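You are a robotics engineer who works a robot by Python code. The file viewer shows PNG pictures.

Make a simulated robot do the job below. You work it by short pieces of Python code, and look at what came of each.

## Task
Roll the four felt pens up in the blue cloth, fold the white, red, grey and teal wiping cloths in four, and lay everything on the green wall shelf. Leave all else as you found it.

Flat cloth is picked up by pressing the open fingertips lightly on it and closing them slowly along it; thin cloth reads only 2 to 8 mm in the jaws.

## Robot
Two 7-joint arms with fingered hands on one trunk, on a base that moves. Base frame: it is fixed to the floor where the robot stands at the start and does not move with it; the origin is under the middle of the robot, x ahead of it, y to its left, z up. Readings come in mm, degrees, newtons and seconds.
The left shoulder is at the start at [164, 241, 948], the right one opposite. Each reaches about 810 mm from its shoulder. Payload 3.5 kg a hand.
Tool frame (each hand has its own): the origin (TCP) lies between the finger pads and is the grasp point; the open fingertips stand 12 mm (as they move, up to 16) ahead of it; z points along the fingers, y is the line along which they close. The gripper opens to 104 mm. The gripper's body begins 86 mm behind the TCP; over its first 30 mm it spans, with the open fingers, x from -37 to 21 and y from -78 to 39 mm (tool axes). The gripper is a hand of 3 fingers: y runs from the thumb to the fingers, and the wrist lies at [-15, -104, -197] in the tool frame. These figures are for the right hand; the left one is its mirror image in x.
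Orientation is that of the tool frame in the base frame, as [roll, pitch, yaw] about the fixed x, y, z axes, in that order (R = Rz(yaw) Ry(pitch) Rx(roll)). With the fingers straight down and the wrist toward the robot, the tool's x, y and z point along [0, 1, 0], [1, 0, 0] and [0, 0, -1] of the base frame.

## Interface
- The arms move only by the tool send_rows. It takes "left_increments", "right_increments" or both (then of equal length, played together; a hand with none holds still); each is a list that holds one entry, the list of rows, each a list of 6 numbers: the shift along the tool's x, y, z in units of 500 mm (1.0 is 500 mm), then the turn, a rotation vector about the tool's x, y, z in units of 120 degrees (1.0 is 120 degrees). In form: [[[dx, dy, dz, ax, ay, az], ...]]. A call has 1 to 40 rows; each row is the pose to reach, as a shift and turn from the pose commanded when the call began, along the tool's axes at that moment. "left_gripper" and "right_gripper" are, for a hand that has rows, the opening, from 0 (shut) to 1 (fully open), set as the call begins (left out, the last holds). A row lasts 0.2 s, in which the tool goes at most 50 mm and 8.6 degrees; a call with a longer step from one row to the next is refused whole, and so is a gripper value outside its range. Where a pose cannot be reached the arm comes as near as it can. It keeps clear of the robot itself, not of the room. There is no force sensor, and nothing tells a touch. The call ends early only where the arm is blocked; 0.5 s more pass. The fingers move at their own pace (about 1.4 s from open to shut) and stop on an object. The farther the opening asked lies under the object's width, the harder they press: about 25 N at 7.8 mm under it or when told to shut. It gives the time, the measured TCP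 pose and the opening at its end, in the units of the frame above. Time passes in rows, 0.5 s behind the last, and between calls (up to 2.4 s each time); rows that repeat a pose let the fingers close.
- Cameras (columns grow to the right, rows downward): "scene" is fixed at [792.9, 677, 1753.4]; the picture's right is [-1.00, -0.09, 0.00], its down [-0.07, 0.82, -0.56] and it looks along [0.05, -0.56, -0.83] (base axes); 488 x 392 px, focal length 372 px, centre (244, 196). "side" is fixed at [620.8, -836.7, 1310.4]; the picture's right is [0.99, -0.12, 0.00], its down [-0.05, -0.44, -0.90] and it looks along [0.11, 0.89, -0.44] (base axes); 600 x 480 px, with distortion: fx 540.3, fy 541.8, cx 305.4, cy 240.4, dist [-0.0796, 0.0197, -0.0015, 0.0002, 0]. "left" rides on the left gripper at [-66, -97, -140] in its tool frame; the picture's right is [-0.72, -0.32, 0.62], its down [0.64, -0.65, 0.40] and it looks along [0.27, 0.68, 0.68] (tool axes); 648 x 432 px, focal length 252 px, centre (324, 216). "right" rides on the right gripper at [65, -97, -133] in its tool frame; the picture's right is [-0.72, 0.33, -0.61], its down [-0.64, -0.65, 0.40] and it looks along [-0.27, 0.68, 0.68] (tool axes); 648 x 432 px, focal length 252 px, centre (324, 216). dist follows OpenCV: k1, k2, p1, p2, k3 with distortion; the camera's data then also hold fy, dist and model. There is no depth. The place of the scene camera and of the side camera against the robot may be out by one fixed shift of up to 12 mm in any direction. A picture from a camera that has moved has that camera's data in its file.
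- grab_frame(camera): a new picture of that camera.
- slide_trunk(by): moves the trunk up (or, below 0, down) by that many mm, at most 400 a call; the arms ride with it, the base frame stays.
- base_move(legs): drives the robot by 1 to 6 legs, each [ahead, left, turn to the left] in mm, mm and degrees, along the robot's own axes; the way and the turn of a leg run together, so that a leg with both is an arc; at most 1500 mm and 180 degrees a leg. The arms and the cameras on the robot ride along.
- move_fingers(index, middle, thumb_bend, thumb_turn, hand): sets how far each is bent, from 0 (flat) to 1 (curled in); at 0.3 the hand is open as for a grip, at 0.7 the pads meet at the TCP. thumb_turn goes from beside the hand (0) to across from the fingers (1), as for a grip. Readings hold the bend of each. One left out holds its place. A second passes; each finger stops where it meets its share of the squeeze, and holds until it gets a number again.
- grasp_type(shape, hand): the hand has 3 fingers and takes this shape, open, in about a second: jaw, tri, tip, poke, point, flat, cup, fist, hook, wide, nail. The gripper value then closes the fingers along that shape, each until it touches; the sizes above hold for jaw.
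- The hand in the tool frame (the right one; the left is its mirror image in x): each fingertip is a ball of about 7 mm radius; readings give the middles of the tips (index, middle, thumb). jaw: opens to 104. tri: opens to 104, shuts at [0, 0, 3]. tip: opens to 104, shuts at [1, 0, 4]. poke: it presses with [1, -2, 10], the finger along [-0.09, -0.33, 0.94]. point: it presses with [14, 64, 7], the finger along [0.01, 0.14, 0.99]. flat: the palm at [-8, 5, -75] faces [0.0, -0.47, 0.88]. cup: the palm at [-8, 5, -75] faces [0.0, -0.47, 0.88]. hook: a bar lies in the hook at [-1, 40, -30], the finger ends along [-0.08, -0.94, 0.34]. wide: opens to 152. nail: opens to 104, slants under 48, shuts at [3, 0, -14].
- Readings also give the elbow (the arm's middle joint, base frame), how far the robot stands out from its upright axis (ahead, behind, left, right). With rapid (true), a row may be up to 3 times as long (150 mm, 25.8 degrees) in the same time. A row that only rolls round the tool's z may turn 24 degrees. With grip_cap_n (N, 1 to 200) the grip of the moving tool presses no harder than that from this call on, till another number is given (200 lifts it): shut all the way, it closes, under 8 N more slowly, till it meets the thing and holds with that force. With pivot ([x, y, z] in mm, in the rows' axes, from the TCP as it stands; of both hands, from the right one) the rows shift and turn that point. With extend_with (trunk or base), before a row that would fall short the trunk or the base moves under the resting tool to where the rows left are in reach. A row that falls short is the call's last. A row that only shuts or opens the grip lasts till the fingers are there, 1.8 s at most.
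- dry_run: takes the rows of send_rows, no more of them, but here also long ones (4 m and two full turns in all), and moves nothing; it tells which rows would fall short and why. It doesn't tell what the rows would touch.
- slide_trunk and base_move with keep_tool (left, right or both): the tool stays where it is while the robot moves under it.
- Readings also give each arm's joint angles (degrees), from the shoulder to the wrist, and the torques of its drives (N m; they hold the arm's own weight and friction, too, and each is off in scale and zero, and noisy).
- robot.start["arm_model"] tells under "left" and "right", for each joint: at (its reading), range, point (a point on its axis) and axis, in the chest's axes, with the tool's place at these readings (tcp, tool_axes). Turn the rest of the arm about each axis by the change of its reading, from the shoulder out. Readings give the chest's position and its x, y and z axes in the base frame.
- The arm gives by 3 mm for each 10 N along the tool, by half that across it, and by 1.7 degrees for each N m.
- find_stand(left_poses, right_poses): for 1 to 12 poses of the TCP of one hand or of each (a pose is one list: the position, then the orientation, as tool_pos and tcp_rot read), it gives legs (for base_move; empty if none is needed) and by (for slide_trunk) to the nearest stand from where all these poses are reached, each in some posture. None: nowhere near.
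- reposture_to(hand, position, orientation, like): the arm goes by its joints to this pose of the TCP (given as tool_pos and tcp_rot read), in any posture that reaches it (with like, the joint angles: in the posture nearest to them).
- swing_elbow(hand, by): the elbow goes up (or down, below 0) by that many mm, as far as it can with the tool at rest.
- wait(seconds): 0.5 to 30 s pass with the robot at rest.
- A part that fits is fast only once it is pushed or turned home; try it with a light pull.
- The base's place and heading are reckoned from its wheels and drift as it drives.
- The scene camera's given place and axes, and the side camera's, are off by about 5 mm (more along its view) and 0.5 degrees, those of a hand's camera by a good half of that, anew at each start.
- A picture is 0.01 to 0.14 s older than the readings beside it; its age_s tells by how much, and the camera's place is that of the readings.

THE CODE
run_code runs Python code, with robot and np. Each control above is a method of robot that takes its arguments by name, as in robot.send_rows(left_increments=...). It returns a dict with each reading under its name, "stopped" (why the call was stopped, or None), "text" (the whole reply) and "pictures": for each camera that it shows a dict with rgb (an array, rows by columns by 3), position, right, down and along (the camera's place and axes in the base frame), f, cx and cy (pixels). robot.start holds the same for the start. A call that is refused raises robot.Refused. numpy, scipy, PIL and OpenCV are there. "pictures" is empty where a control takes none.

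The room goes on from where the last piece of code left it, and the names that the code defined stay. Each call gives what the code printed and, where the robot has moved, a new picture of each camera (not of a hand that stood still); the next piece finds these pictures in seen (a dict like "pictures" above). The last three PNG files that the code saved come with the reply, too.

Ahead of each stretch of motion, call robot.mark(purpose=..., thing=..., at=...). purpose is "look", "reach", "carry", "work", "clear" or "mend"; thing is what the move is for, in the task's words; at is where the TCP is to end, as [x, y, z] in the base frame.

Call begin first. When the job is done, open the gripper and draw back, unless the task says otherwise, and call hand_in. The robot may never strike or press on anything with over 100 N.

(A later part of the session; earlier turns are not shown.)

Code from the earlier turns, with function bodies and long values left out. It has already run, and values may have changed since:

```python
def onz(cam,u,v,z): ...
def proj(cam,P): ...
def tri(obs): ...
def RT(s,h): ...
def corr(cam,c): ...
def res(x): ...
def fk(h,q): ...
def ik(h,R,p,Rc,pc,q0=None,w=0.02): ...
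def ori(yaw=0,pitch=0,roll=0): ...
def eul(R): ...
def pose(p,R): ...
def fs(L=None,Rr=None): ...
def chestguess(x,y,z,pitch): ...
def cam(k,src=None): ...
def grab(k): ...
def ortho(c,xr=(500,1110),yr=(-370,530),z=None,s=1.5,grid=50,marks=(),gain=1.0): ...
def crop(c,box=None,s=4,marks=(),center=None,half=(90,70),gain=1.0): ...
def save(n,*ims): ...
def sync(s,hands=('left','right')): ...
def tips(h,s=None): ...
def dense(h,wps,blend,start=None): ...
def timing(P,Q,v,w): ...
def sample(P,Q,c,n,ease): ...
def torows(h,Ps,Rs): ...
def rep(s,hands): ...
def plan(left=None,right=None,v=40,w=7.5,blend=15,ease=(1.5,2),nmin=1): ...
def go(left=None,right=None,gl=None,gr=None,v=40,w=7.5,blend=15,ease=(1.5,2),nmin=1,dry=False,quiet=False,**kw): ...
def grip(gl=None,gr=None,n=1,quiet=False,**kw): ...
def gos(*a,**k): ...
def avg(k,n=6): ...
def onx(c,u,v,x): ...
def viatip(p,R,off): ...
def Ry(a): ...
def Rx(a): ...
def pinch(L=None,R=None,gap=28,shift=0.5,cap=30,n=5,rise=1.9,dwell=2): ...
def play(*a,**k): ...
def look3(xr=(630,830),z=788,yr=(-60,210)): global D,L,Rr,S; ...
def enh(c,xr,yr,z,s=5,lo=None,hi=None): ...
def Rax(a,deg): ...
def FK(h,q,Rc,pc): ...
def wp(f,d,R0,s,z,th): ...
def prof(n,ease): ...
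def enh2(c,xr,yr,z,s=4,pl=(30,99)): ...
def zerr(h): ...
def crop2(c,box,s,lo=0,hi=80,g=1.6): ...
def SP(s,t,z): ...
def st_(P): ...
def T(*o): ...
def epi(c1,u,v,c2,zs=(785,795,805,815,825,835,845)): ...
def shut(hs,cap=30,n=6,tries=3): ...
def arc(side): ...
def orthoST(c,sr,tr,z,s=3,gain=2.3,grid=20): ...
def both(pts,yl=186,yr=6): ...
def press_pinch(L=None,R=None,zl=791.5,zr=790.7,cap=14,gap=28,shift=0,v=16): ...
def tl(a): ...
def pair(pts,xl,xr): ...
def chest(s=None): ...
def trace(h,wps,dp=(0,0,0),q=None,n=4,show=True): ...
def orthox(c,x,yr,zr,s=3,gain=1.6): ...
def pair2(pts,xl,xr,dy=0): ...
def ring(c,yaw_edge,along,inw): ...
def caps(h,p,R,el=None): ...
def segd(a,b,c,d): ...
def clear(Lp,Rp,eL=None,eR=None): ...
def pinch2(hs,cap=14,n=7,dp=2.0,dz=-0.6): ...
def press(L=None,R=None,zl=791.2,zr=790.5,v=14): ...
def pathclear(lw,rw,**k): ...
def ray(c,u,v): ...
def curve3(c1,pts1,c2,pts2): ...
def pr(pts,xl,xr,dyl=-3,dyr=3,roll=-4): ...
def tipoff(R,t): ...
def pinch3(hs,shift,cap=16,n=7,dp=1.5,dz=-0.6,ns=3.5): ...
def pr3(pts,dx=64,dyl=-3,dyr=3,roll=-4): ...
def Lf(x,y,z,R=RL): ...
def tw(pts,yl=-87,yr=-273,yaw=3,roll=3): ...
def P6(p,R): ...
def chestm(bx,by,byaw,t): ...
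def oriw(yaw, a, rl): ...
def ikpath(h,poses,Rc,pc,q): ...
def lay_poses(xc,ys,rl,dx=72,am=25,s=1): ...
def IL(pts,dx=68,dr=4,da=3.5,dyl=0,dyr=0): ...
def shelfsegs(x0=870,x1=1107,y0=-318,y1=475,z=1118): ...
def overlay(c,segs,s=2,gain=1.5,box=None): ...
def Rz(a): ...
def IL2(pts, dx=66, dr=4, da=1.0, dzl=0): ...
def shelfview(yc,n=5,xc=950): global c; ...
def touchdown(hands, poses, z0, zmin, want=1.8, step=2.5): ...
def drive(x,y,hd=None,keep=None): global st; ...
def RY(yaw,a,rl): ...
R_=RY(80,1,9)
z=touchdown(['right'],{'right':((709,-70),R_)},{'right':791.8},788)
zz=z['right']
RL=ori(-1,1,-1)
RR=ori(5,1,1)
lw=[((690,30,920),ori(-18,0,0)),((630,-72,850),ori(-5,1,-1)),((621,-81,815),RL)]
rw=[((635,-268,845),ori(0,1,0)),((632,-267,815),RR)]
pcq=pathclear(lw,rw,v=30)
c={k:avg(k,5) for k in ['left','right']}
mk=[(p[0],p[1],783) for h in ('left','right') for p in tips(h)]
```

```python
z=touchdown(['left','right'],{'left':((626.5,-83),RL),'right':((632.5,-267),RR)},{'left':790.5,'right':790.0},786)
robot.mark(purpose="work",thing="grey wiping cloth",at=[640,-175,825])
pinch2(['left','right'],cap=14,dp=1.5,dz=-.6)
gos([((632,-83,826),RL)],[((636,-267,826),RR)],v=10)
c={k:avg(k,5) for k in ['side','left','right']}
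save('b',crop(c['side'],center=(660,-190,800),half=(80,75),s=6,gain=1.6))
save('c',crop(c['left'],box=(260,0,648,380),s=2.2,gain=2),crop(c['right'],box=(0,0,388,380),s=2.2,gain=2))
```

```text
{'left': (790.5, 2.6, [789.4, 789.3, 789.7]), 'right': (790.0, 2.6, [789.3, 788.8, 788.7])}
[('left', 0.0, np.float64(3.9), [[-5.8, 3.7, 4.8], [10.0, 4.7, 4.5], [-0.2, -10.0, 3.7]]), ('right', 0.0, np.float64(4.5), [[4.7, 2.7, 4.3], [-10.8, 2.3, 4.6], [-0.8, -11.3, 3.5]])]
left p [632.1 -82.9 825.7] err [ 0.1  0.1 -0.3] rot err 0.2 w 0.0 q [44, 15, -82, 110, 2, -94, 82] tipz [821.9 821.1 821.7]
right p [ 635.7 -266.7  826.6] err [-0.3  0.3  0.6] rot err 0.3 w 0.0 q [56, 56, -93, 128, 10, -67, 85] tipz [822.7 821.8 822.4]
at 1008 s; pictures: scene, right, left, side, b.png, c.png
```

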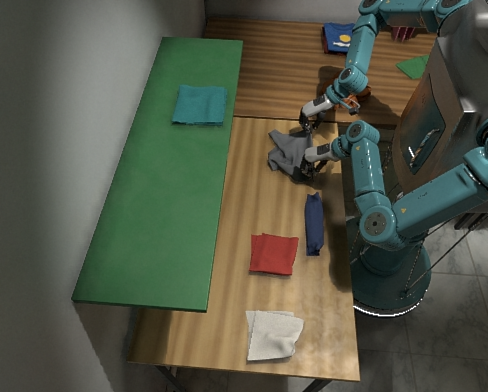

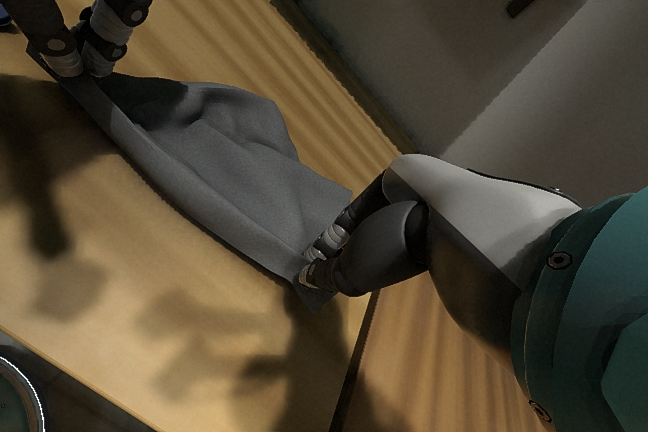

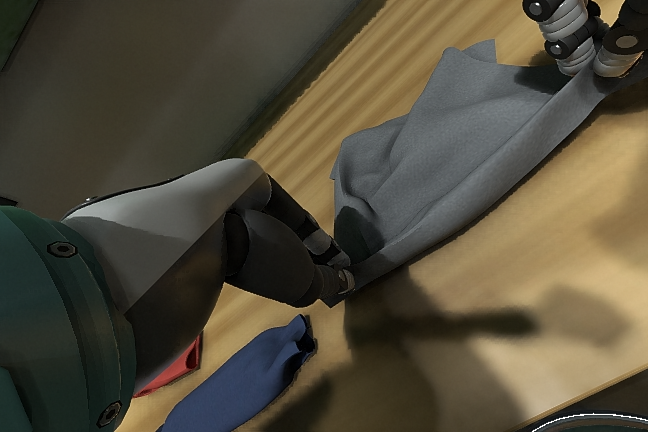

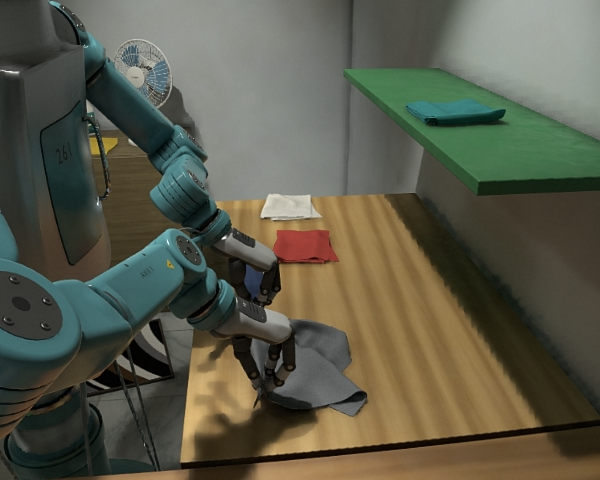

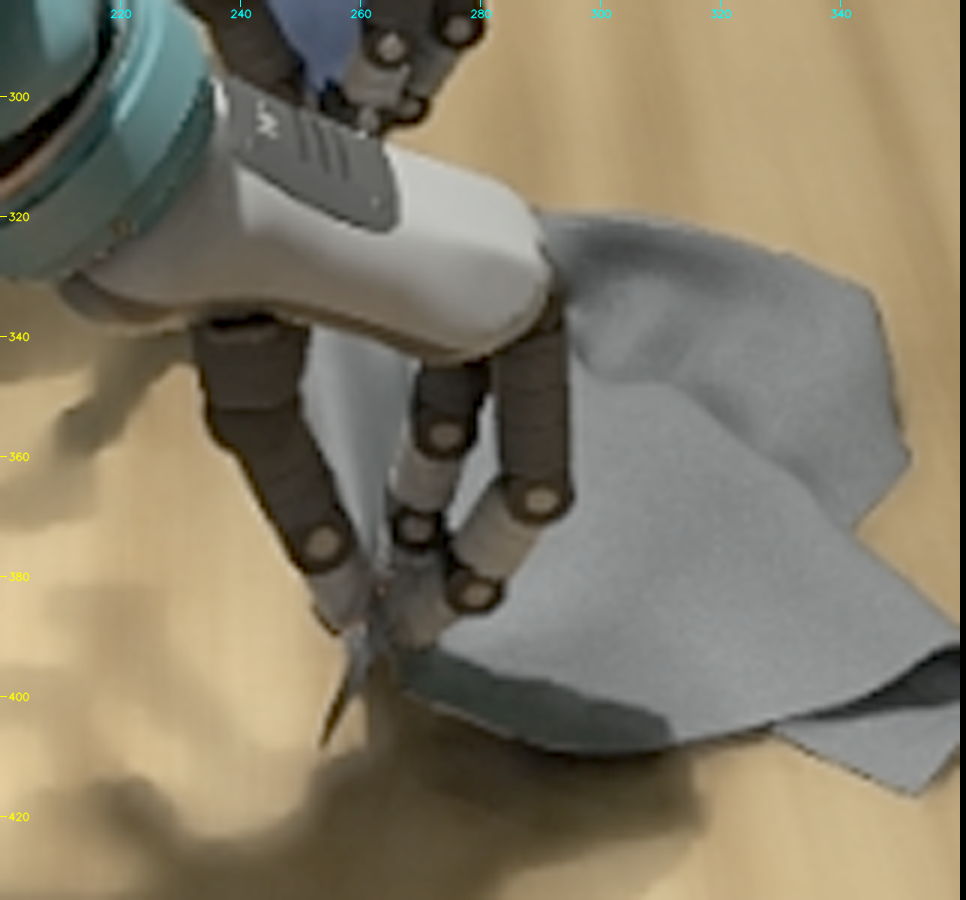

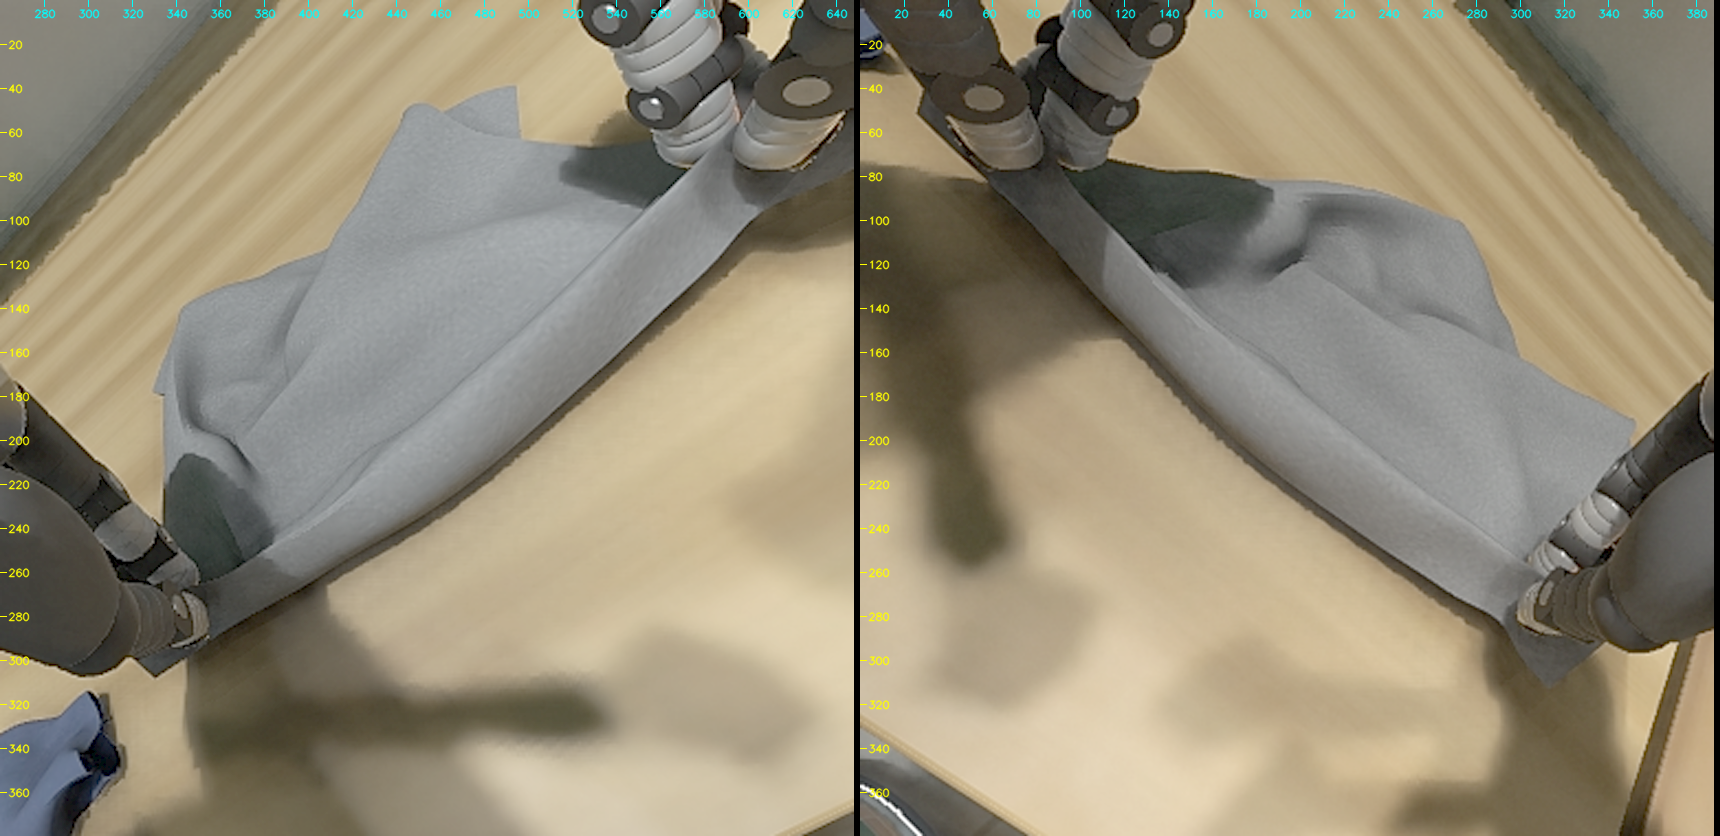

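```python
lw,rw=tw([(660,900,0),(690,1015,-2)],yl=-83,yr=-270,yaw=3,roll=-1.5)
pcq=pathclear(lw,rw,v=20); print(pcq); assert pcq[0]>=8
gos(lw,rw,v=22,blend=20)
c={k:avg(k,5) for k in ['scene','side','left','right']}
save('b',crop(c['side'],center=(690,-190,900),half=(100,130),s=3.5,gain=1.6),crop(c['scene'],center=(690,-180,900),half=(45,55),s=8,gain=1.6))
save('c',crop(c['left'],box=(260,0,648,380),s=2.2,gain=2),crop(c['right'],box=(0,0,388,380),s=2.2,gain=2))
```

```text
(21, 'cam', 'cam', 0)
left p [ 689.   -82.5 1014.9] err [-1.   0.5 -0.1] rot err 0.2 w 0.0 q [73, 13, -71, 114, 37, -107, 80] tipz [1010.9 1010.  1011.4]
right p [ 689.6 -269.3 1015.1] err [-0.4  0.7  0.1] rot err 0.3 w 0.0 q [82, 57, -79, 132, 52, -82, 72] tipz [1011.1 1010.3 1011.5]
at 1011 s; pictures: scene, right, left, side, b.png, c.png
```

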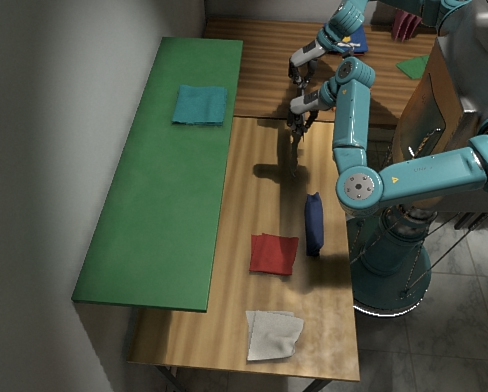

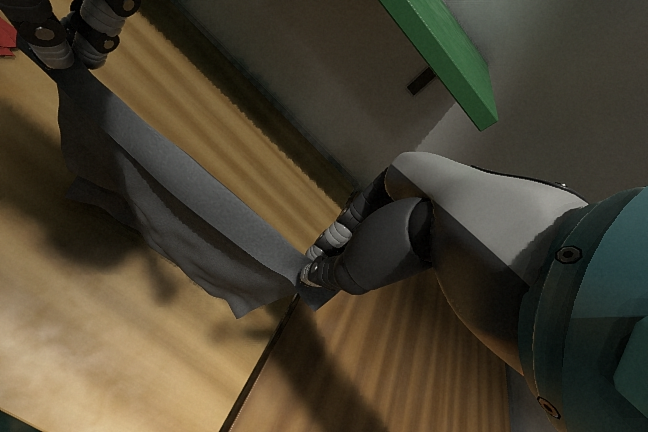

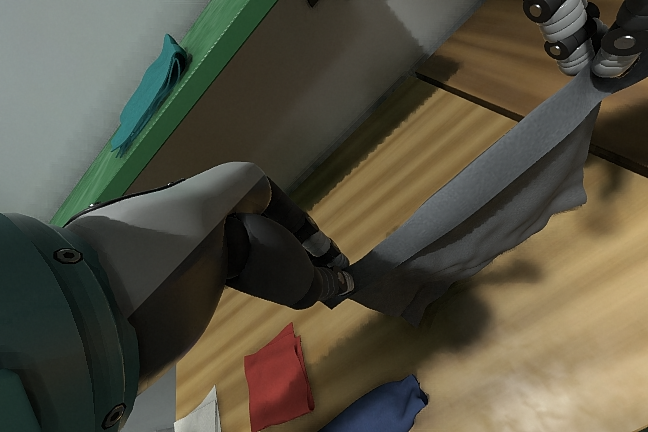

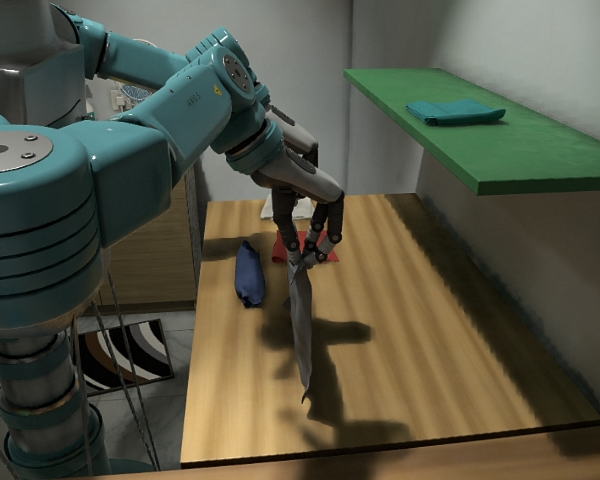

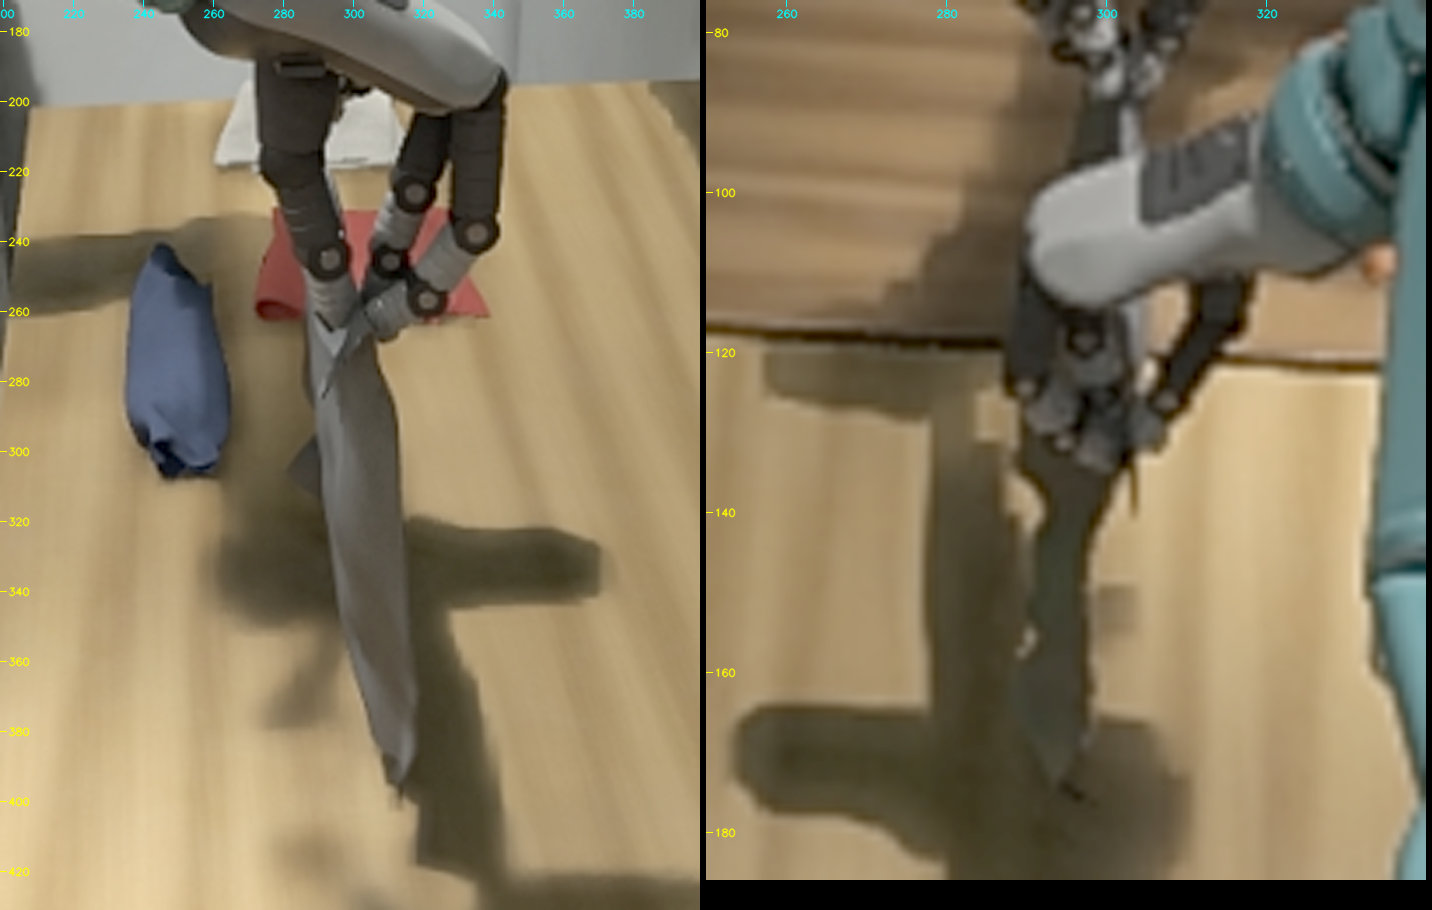

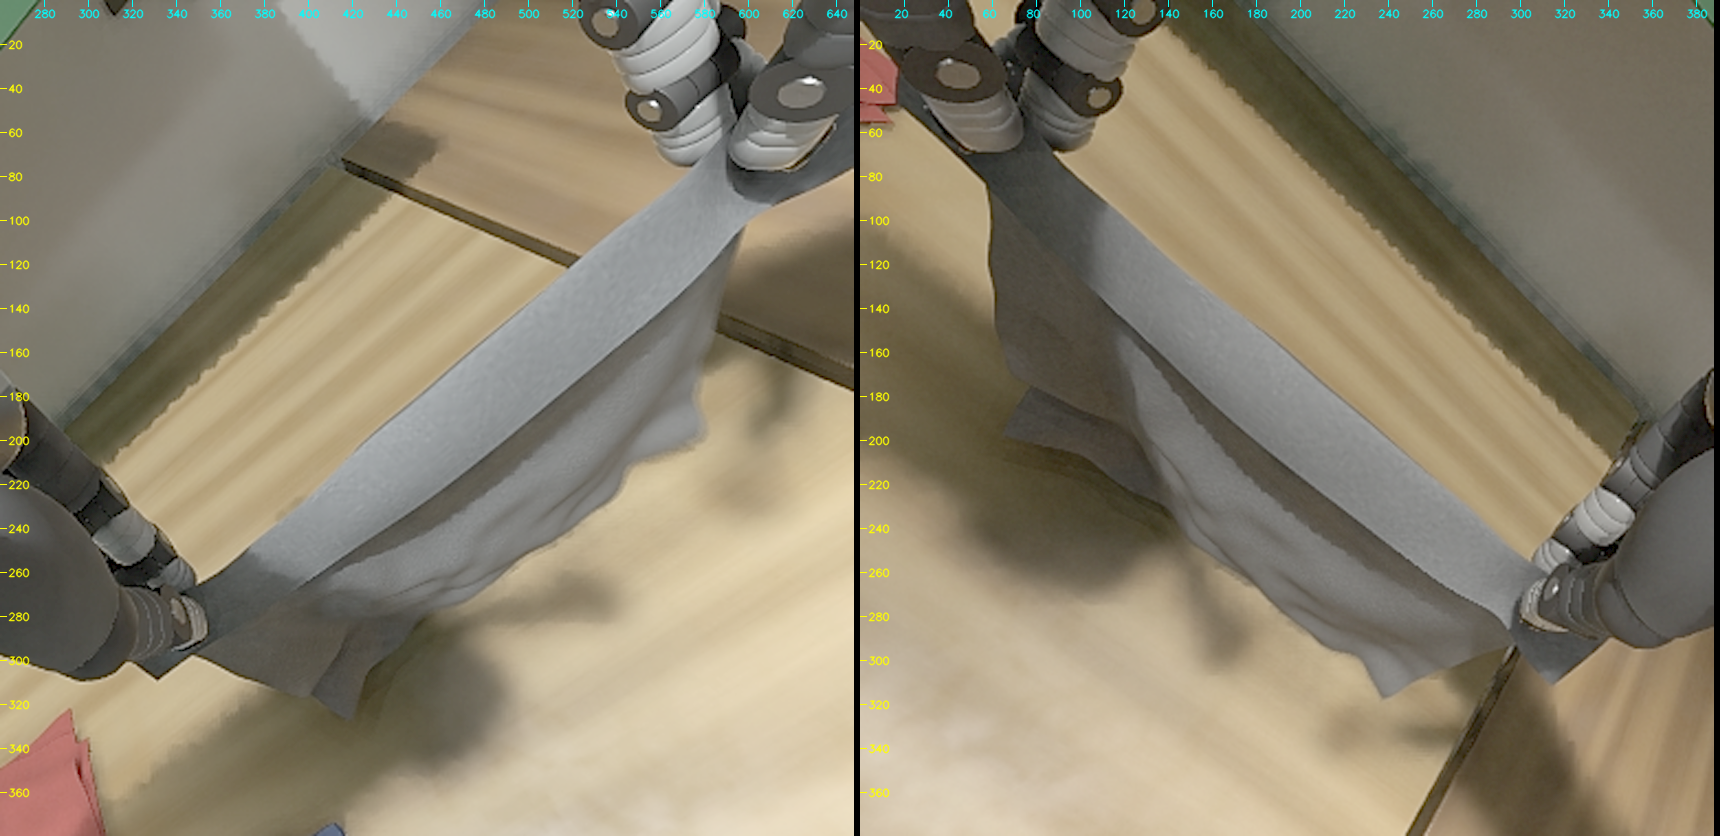

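```python
lw,rw=tw([(668,995,-3),(700,968,-4),(760,912,-4),(803,874,-4)],yl=-84,yr=-271,yaw=3,roll=-1.5)
pcq=pathclear(lw,rw,v=18); print(pcq); assert pcq[0]>=8
gos(lw,rw,v=18,blend=15)
def foldview(xr=(620,840),yr=(-330,-30),z=783):
    global c
    c={k:avg(k,4) for k in ['side','left','right']}
    save('a',crop(c['side'],center=((xr[0]+xr[1])/2,(yr[0]+yr[1])/2-20,805),half=(100,80),s=5,gain=1.4))
    save('b',ortho(c['left'],xr,yr,z=z,s=3,gain=1.7,grid=25),ortho(c['right'],xr,yr,z=z,s=3,gain=1.7,grid=25))
foldview()
```

```text
(25, 'cam', 'cam', 1)
left p [802.9 -83.4 873.6] err [-0.1  0.6 -0.4] rot err 0.1 w 0.0 q [69, 9, -80, 77, 33, -73, 68] tipz [869.5 868.5 870.4]
right p [ 802.8 -270.1  873.6] err [-0.2  0.9 -0.4] rot err 0.1 w 0.0 q [72, 42, -85, 94, 43, -60, 60] tipz [869.5 868.6 870.4]
at 1016 s; pictures: scene, right, left, side, a.png, b.png
```

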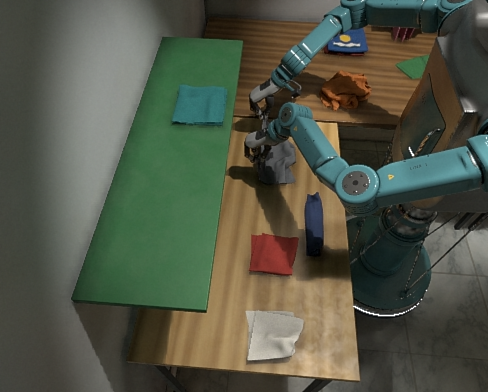

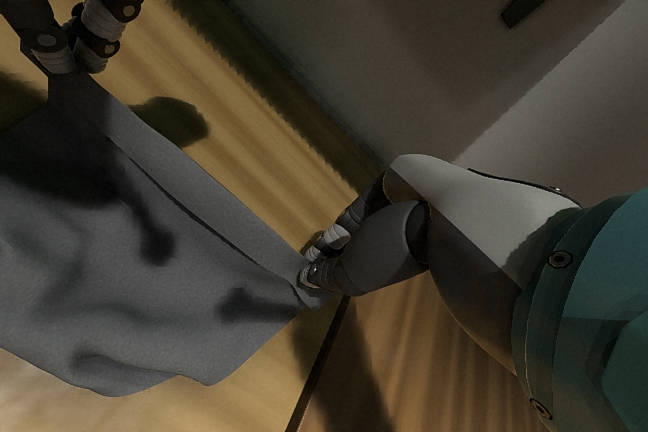

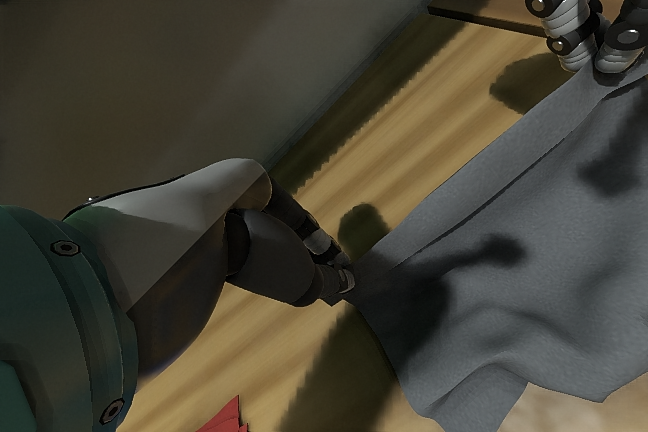

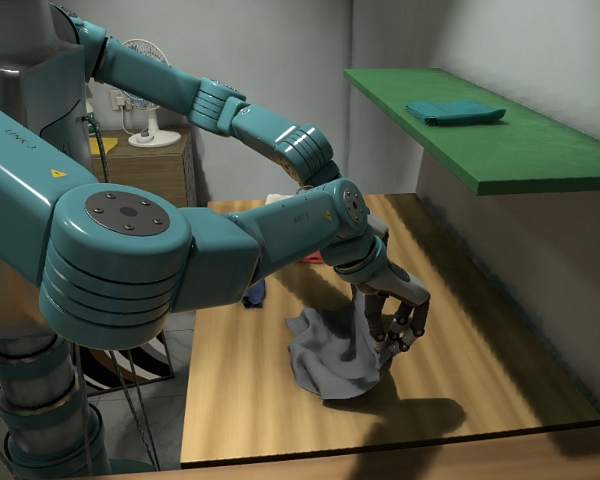

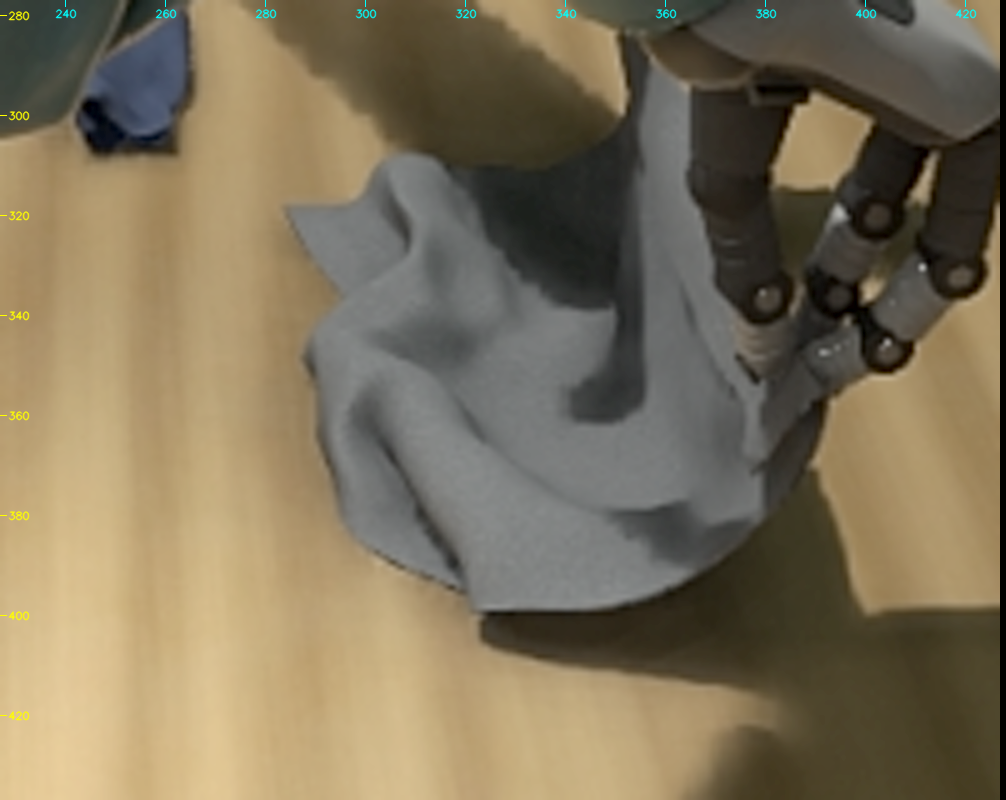

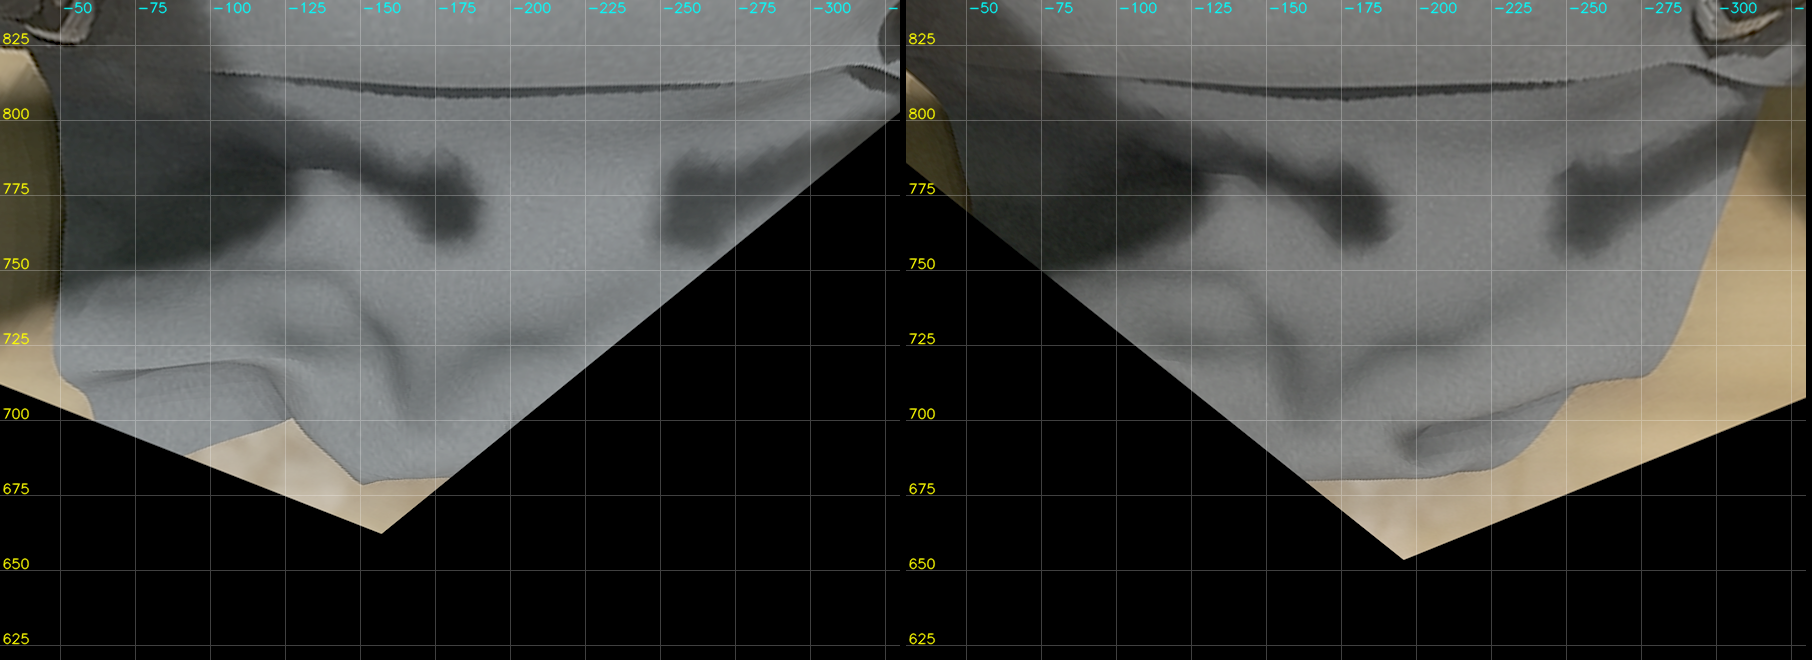

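```python
robot.mark(purpose="mend",thing="grey wiping cloth",at=[825,-178,872])
lw,rw=tw([(770,960,-8),(700,1025,-14),(635,1020,-16)],yl=-84,yr=-271,yaw=3,roll=-2)
pcq=pathclear(lw,rw,v=20); print(pcq); assert pcq[0]>=8
gos(lw,rw,v=20,blend=25,ease=(2,4))
c={k:avg(k,5) for k in ['scene','side','left','right']}
save('b',crop(c['side'],center=(640,-190,860),half=(80,90),s=5,gain=1.6),crop(c['scene'],center=(640,-180,860),half=(35,45),s=10,gain=1.6))
save('c',crop(c['left'],box=(260,0,648,380),s=2.2,gain=2),crop(c['right'],box=(0,0,388,380),s=2.2,gain=2))
```

```text
(24, 'cam', 'cam', 11)
left p [ 634.2  -83.7 1020.5] err [-0.8  0.3  0.5] rot err 0.2 w 0.0 q [88, 16, -81, 115, 64, -99, 93] tipz [1015.3 1014.5 1019.5]
right p [ 634.8 -270.7 1019.8] err [-0.2  0.3 -0.2] rot err 0.1 w 0.0 q [85, 57, -77, 132, 69, -89, 72] tipz [1015.2 1014.4 1018.9]
at 1020 s; pictures: scene, right, left, side, b.png, c.png
```

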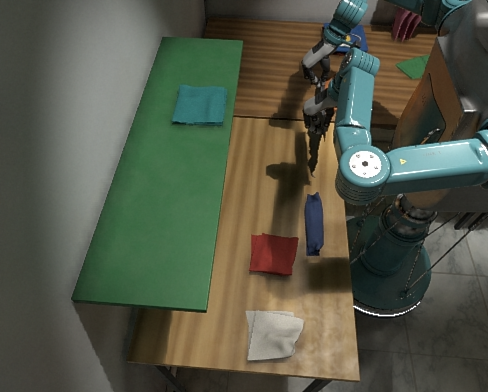

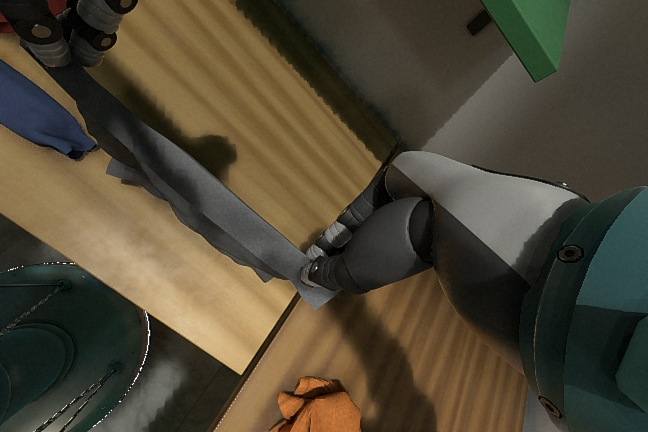

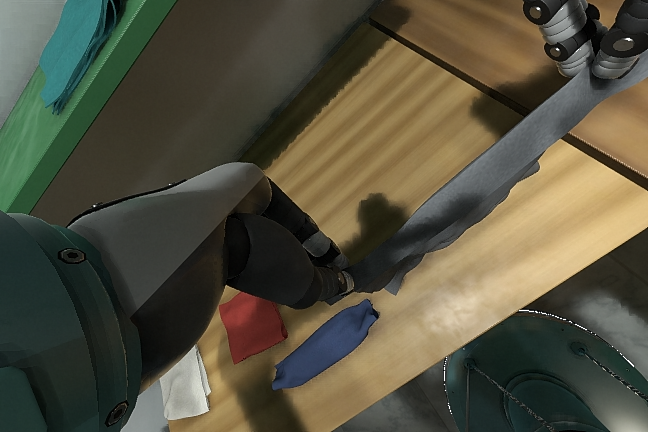

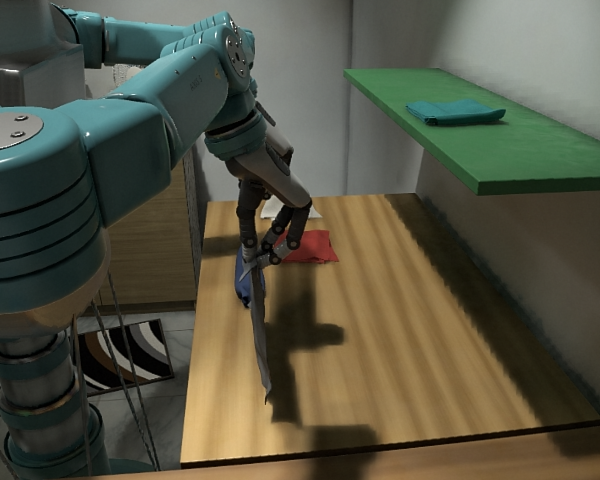

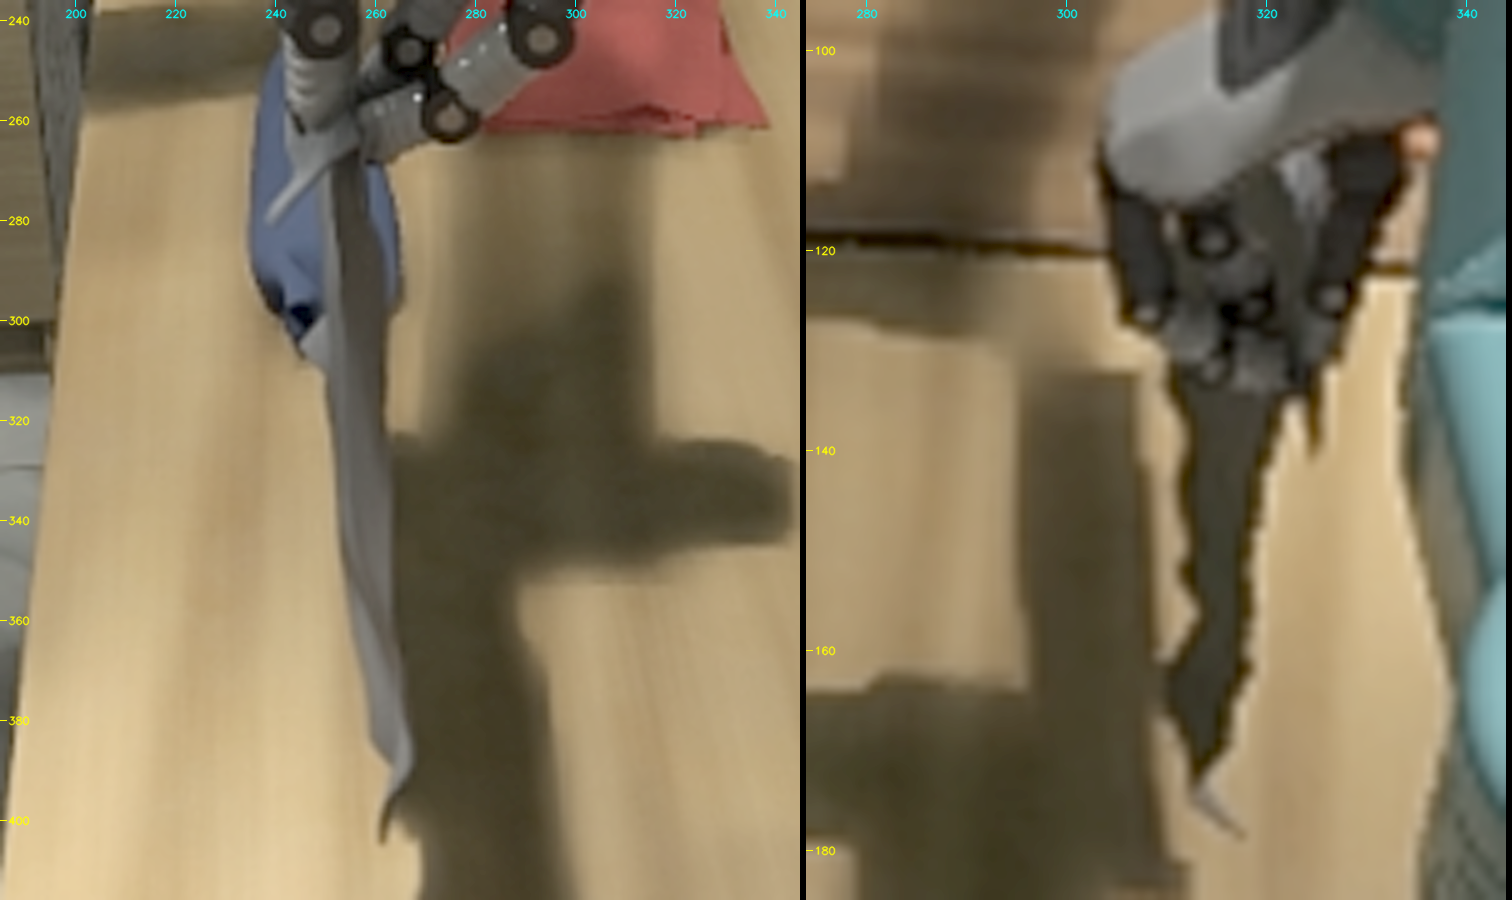

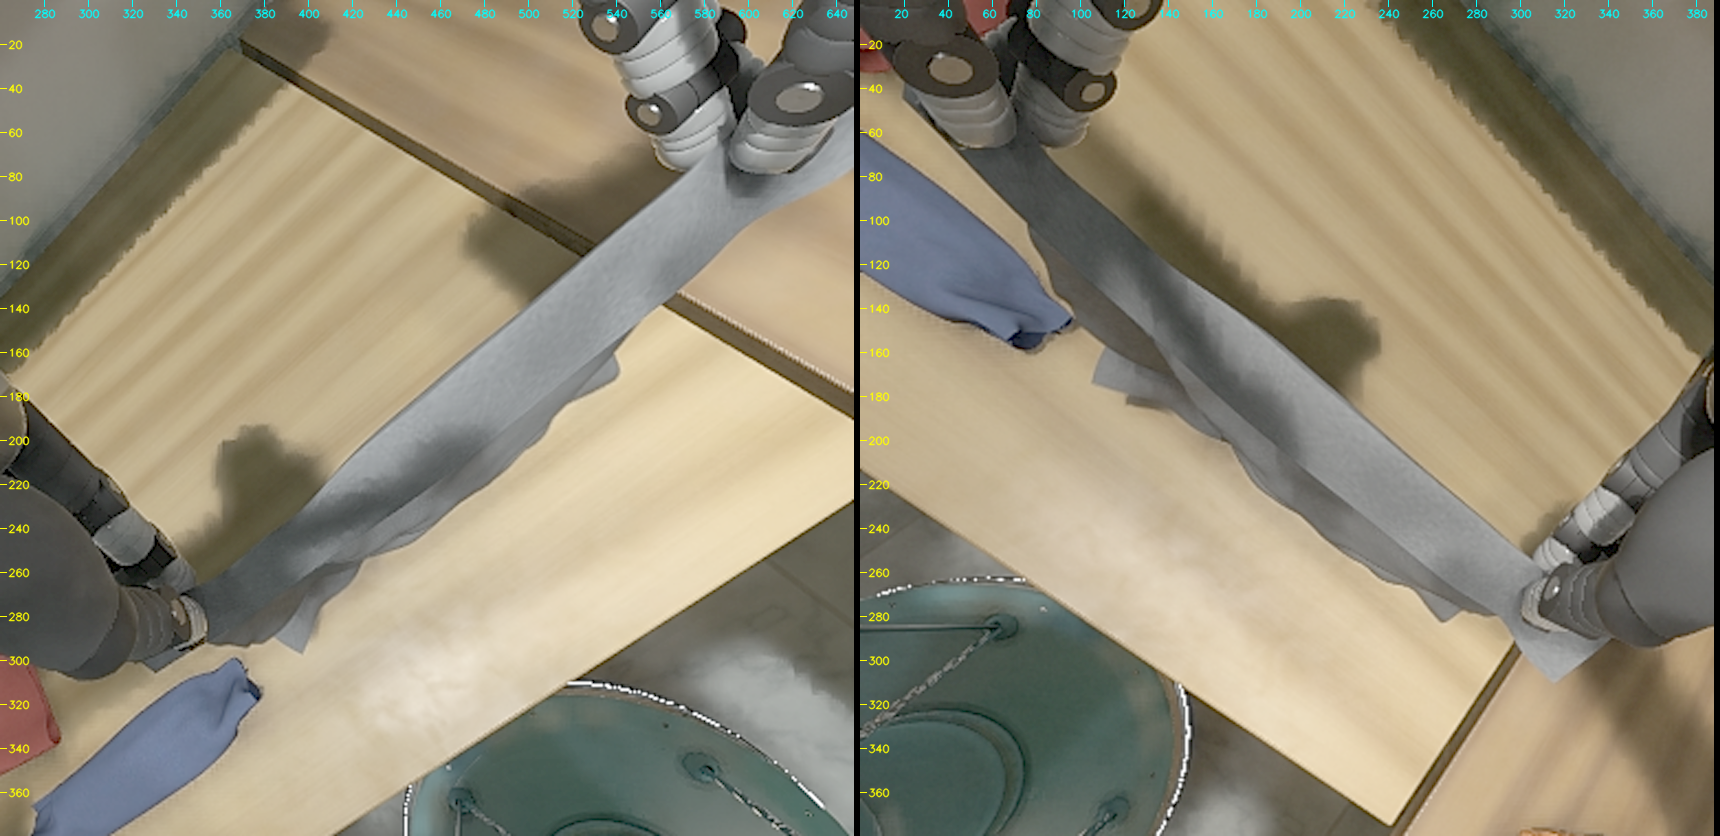

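```python
print(T((c['side'],261.5,404),(c['left'],539,168)));print(T((c['left'],397,296),(c['right'],106,174)))
lw,rw=tw([(650,992,-15),(700,972,-12),(755,935,-8),(822,872,-4)],yl=-84,yr=-271,yaw=3,roll=-2)
pcq=pathclear(lw,rw,v=14); print(pcq); assert pcq[0]>=8
gos(lw,rw,v=14,blend=20,ease=(3,2))
foldview(xr=(640,860))
```

```text
[ 632.1 -297.6  816.4] s,t,z [ 476.2 -510.7  816.4] [4.3, 4.3]
[ 632.1 -297.6  816.4]
[616.9 -67.  824.1] s,t,z [ 547.6 -291.   824.1] [0.1, 0.1]
[616.9 -67.  824.1]
(24, 'cam', 'cam', 0)
left p [821.9 -83.9 871.8] err [-0.1  0.1 -0.2] rot err 0.2 w 0.0 q [77, 8, -92, 71, 43, -65, 72] tipz [867.2 866.7 868.6]
right p [ 821.5 -270.6  872.3] err [-0.5  0.4  0.3] rot err 0.2 w 0.0 q [73, 40, -85, 88, 46, -57, 57] tipz [868.2 867.2 869.1]
at 1027 s; pictures: scene, right, left, side, a.png, b.png
```

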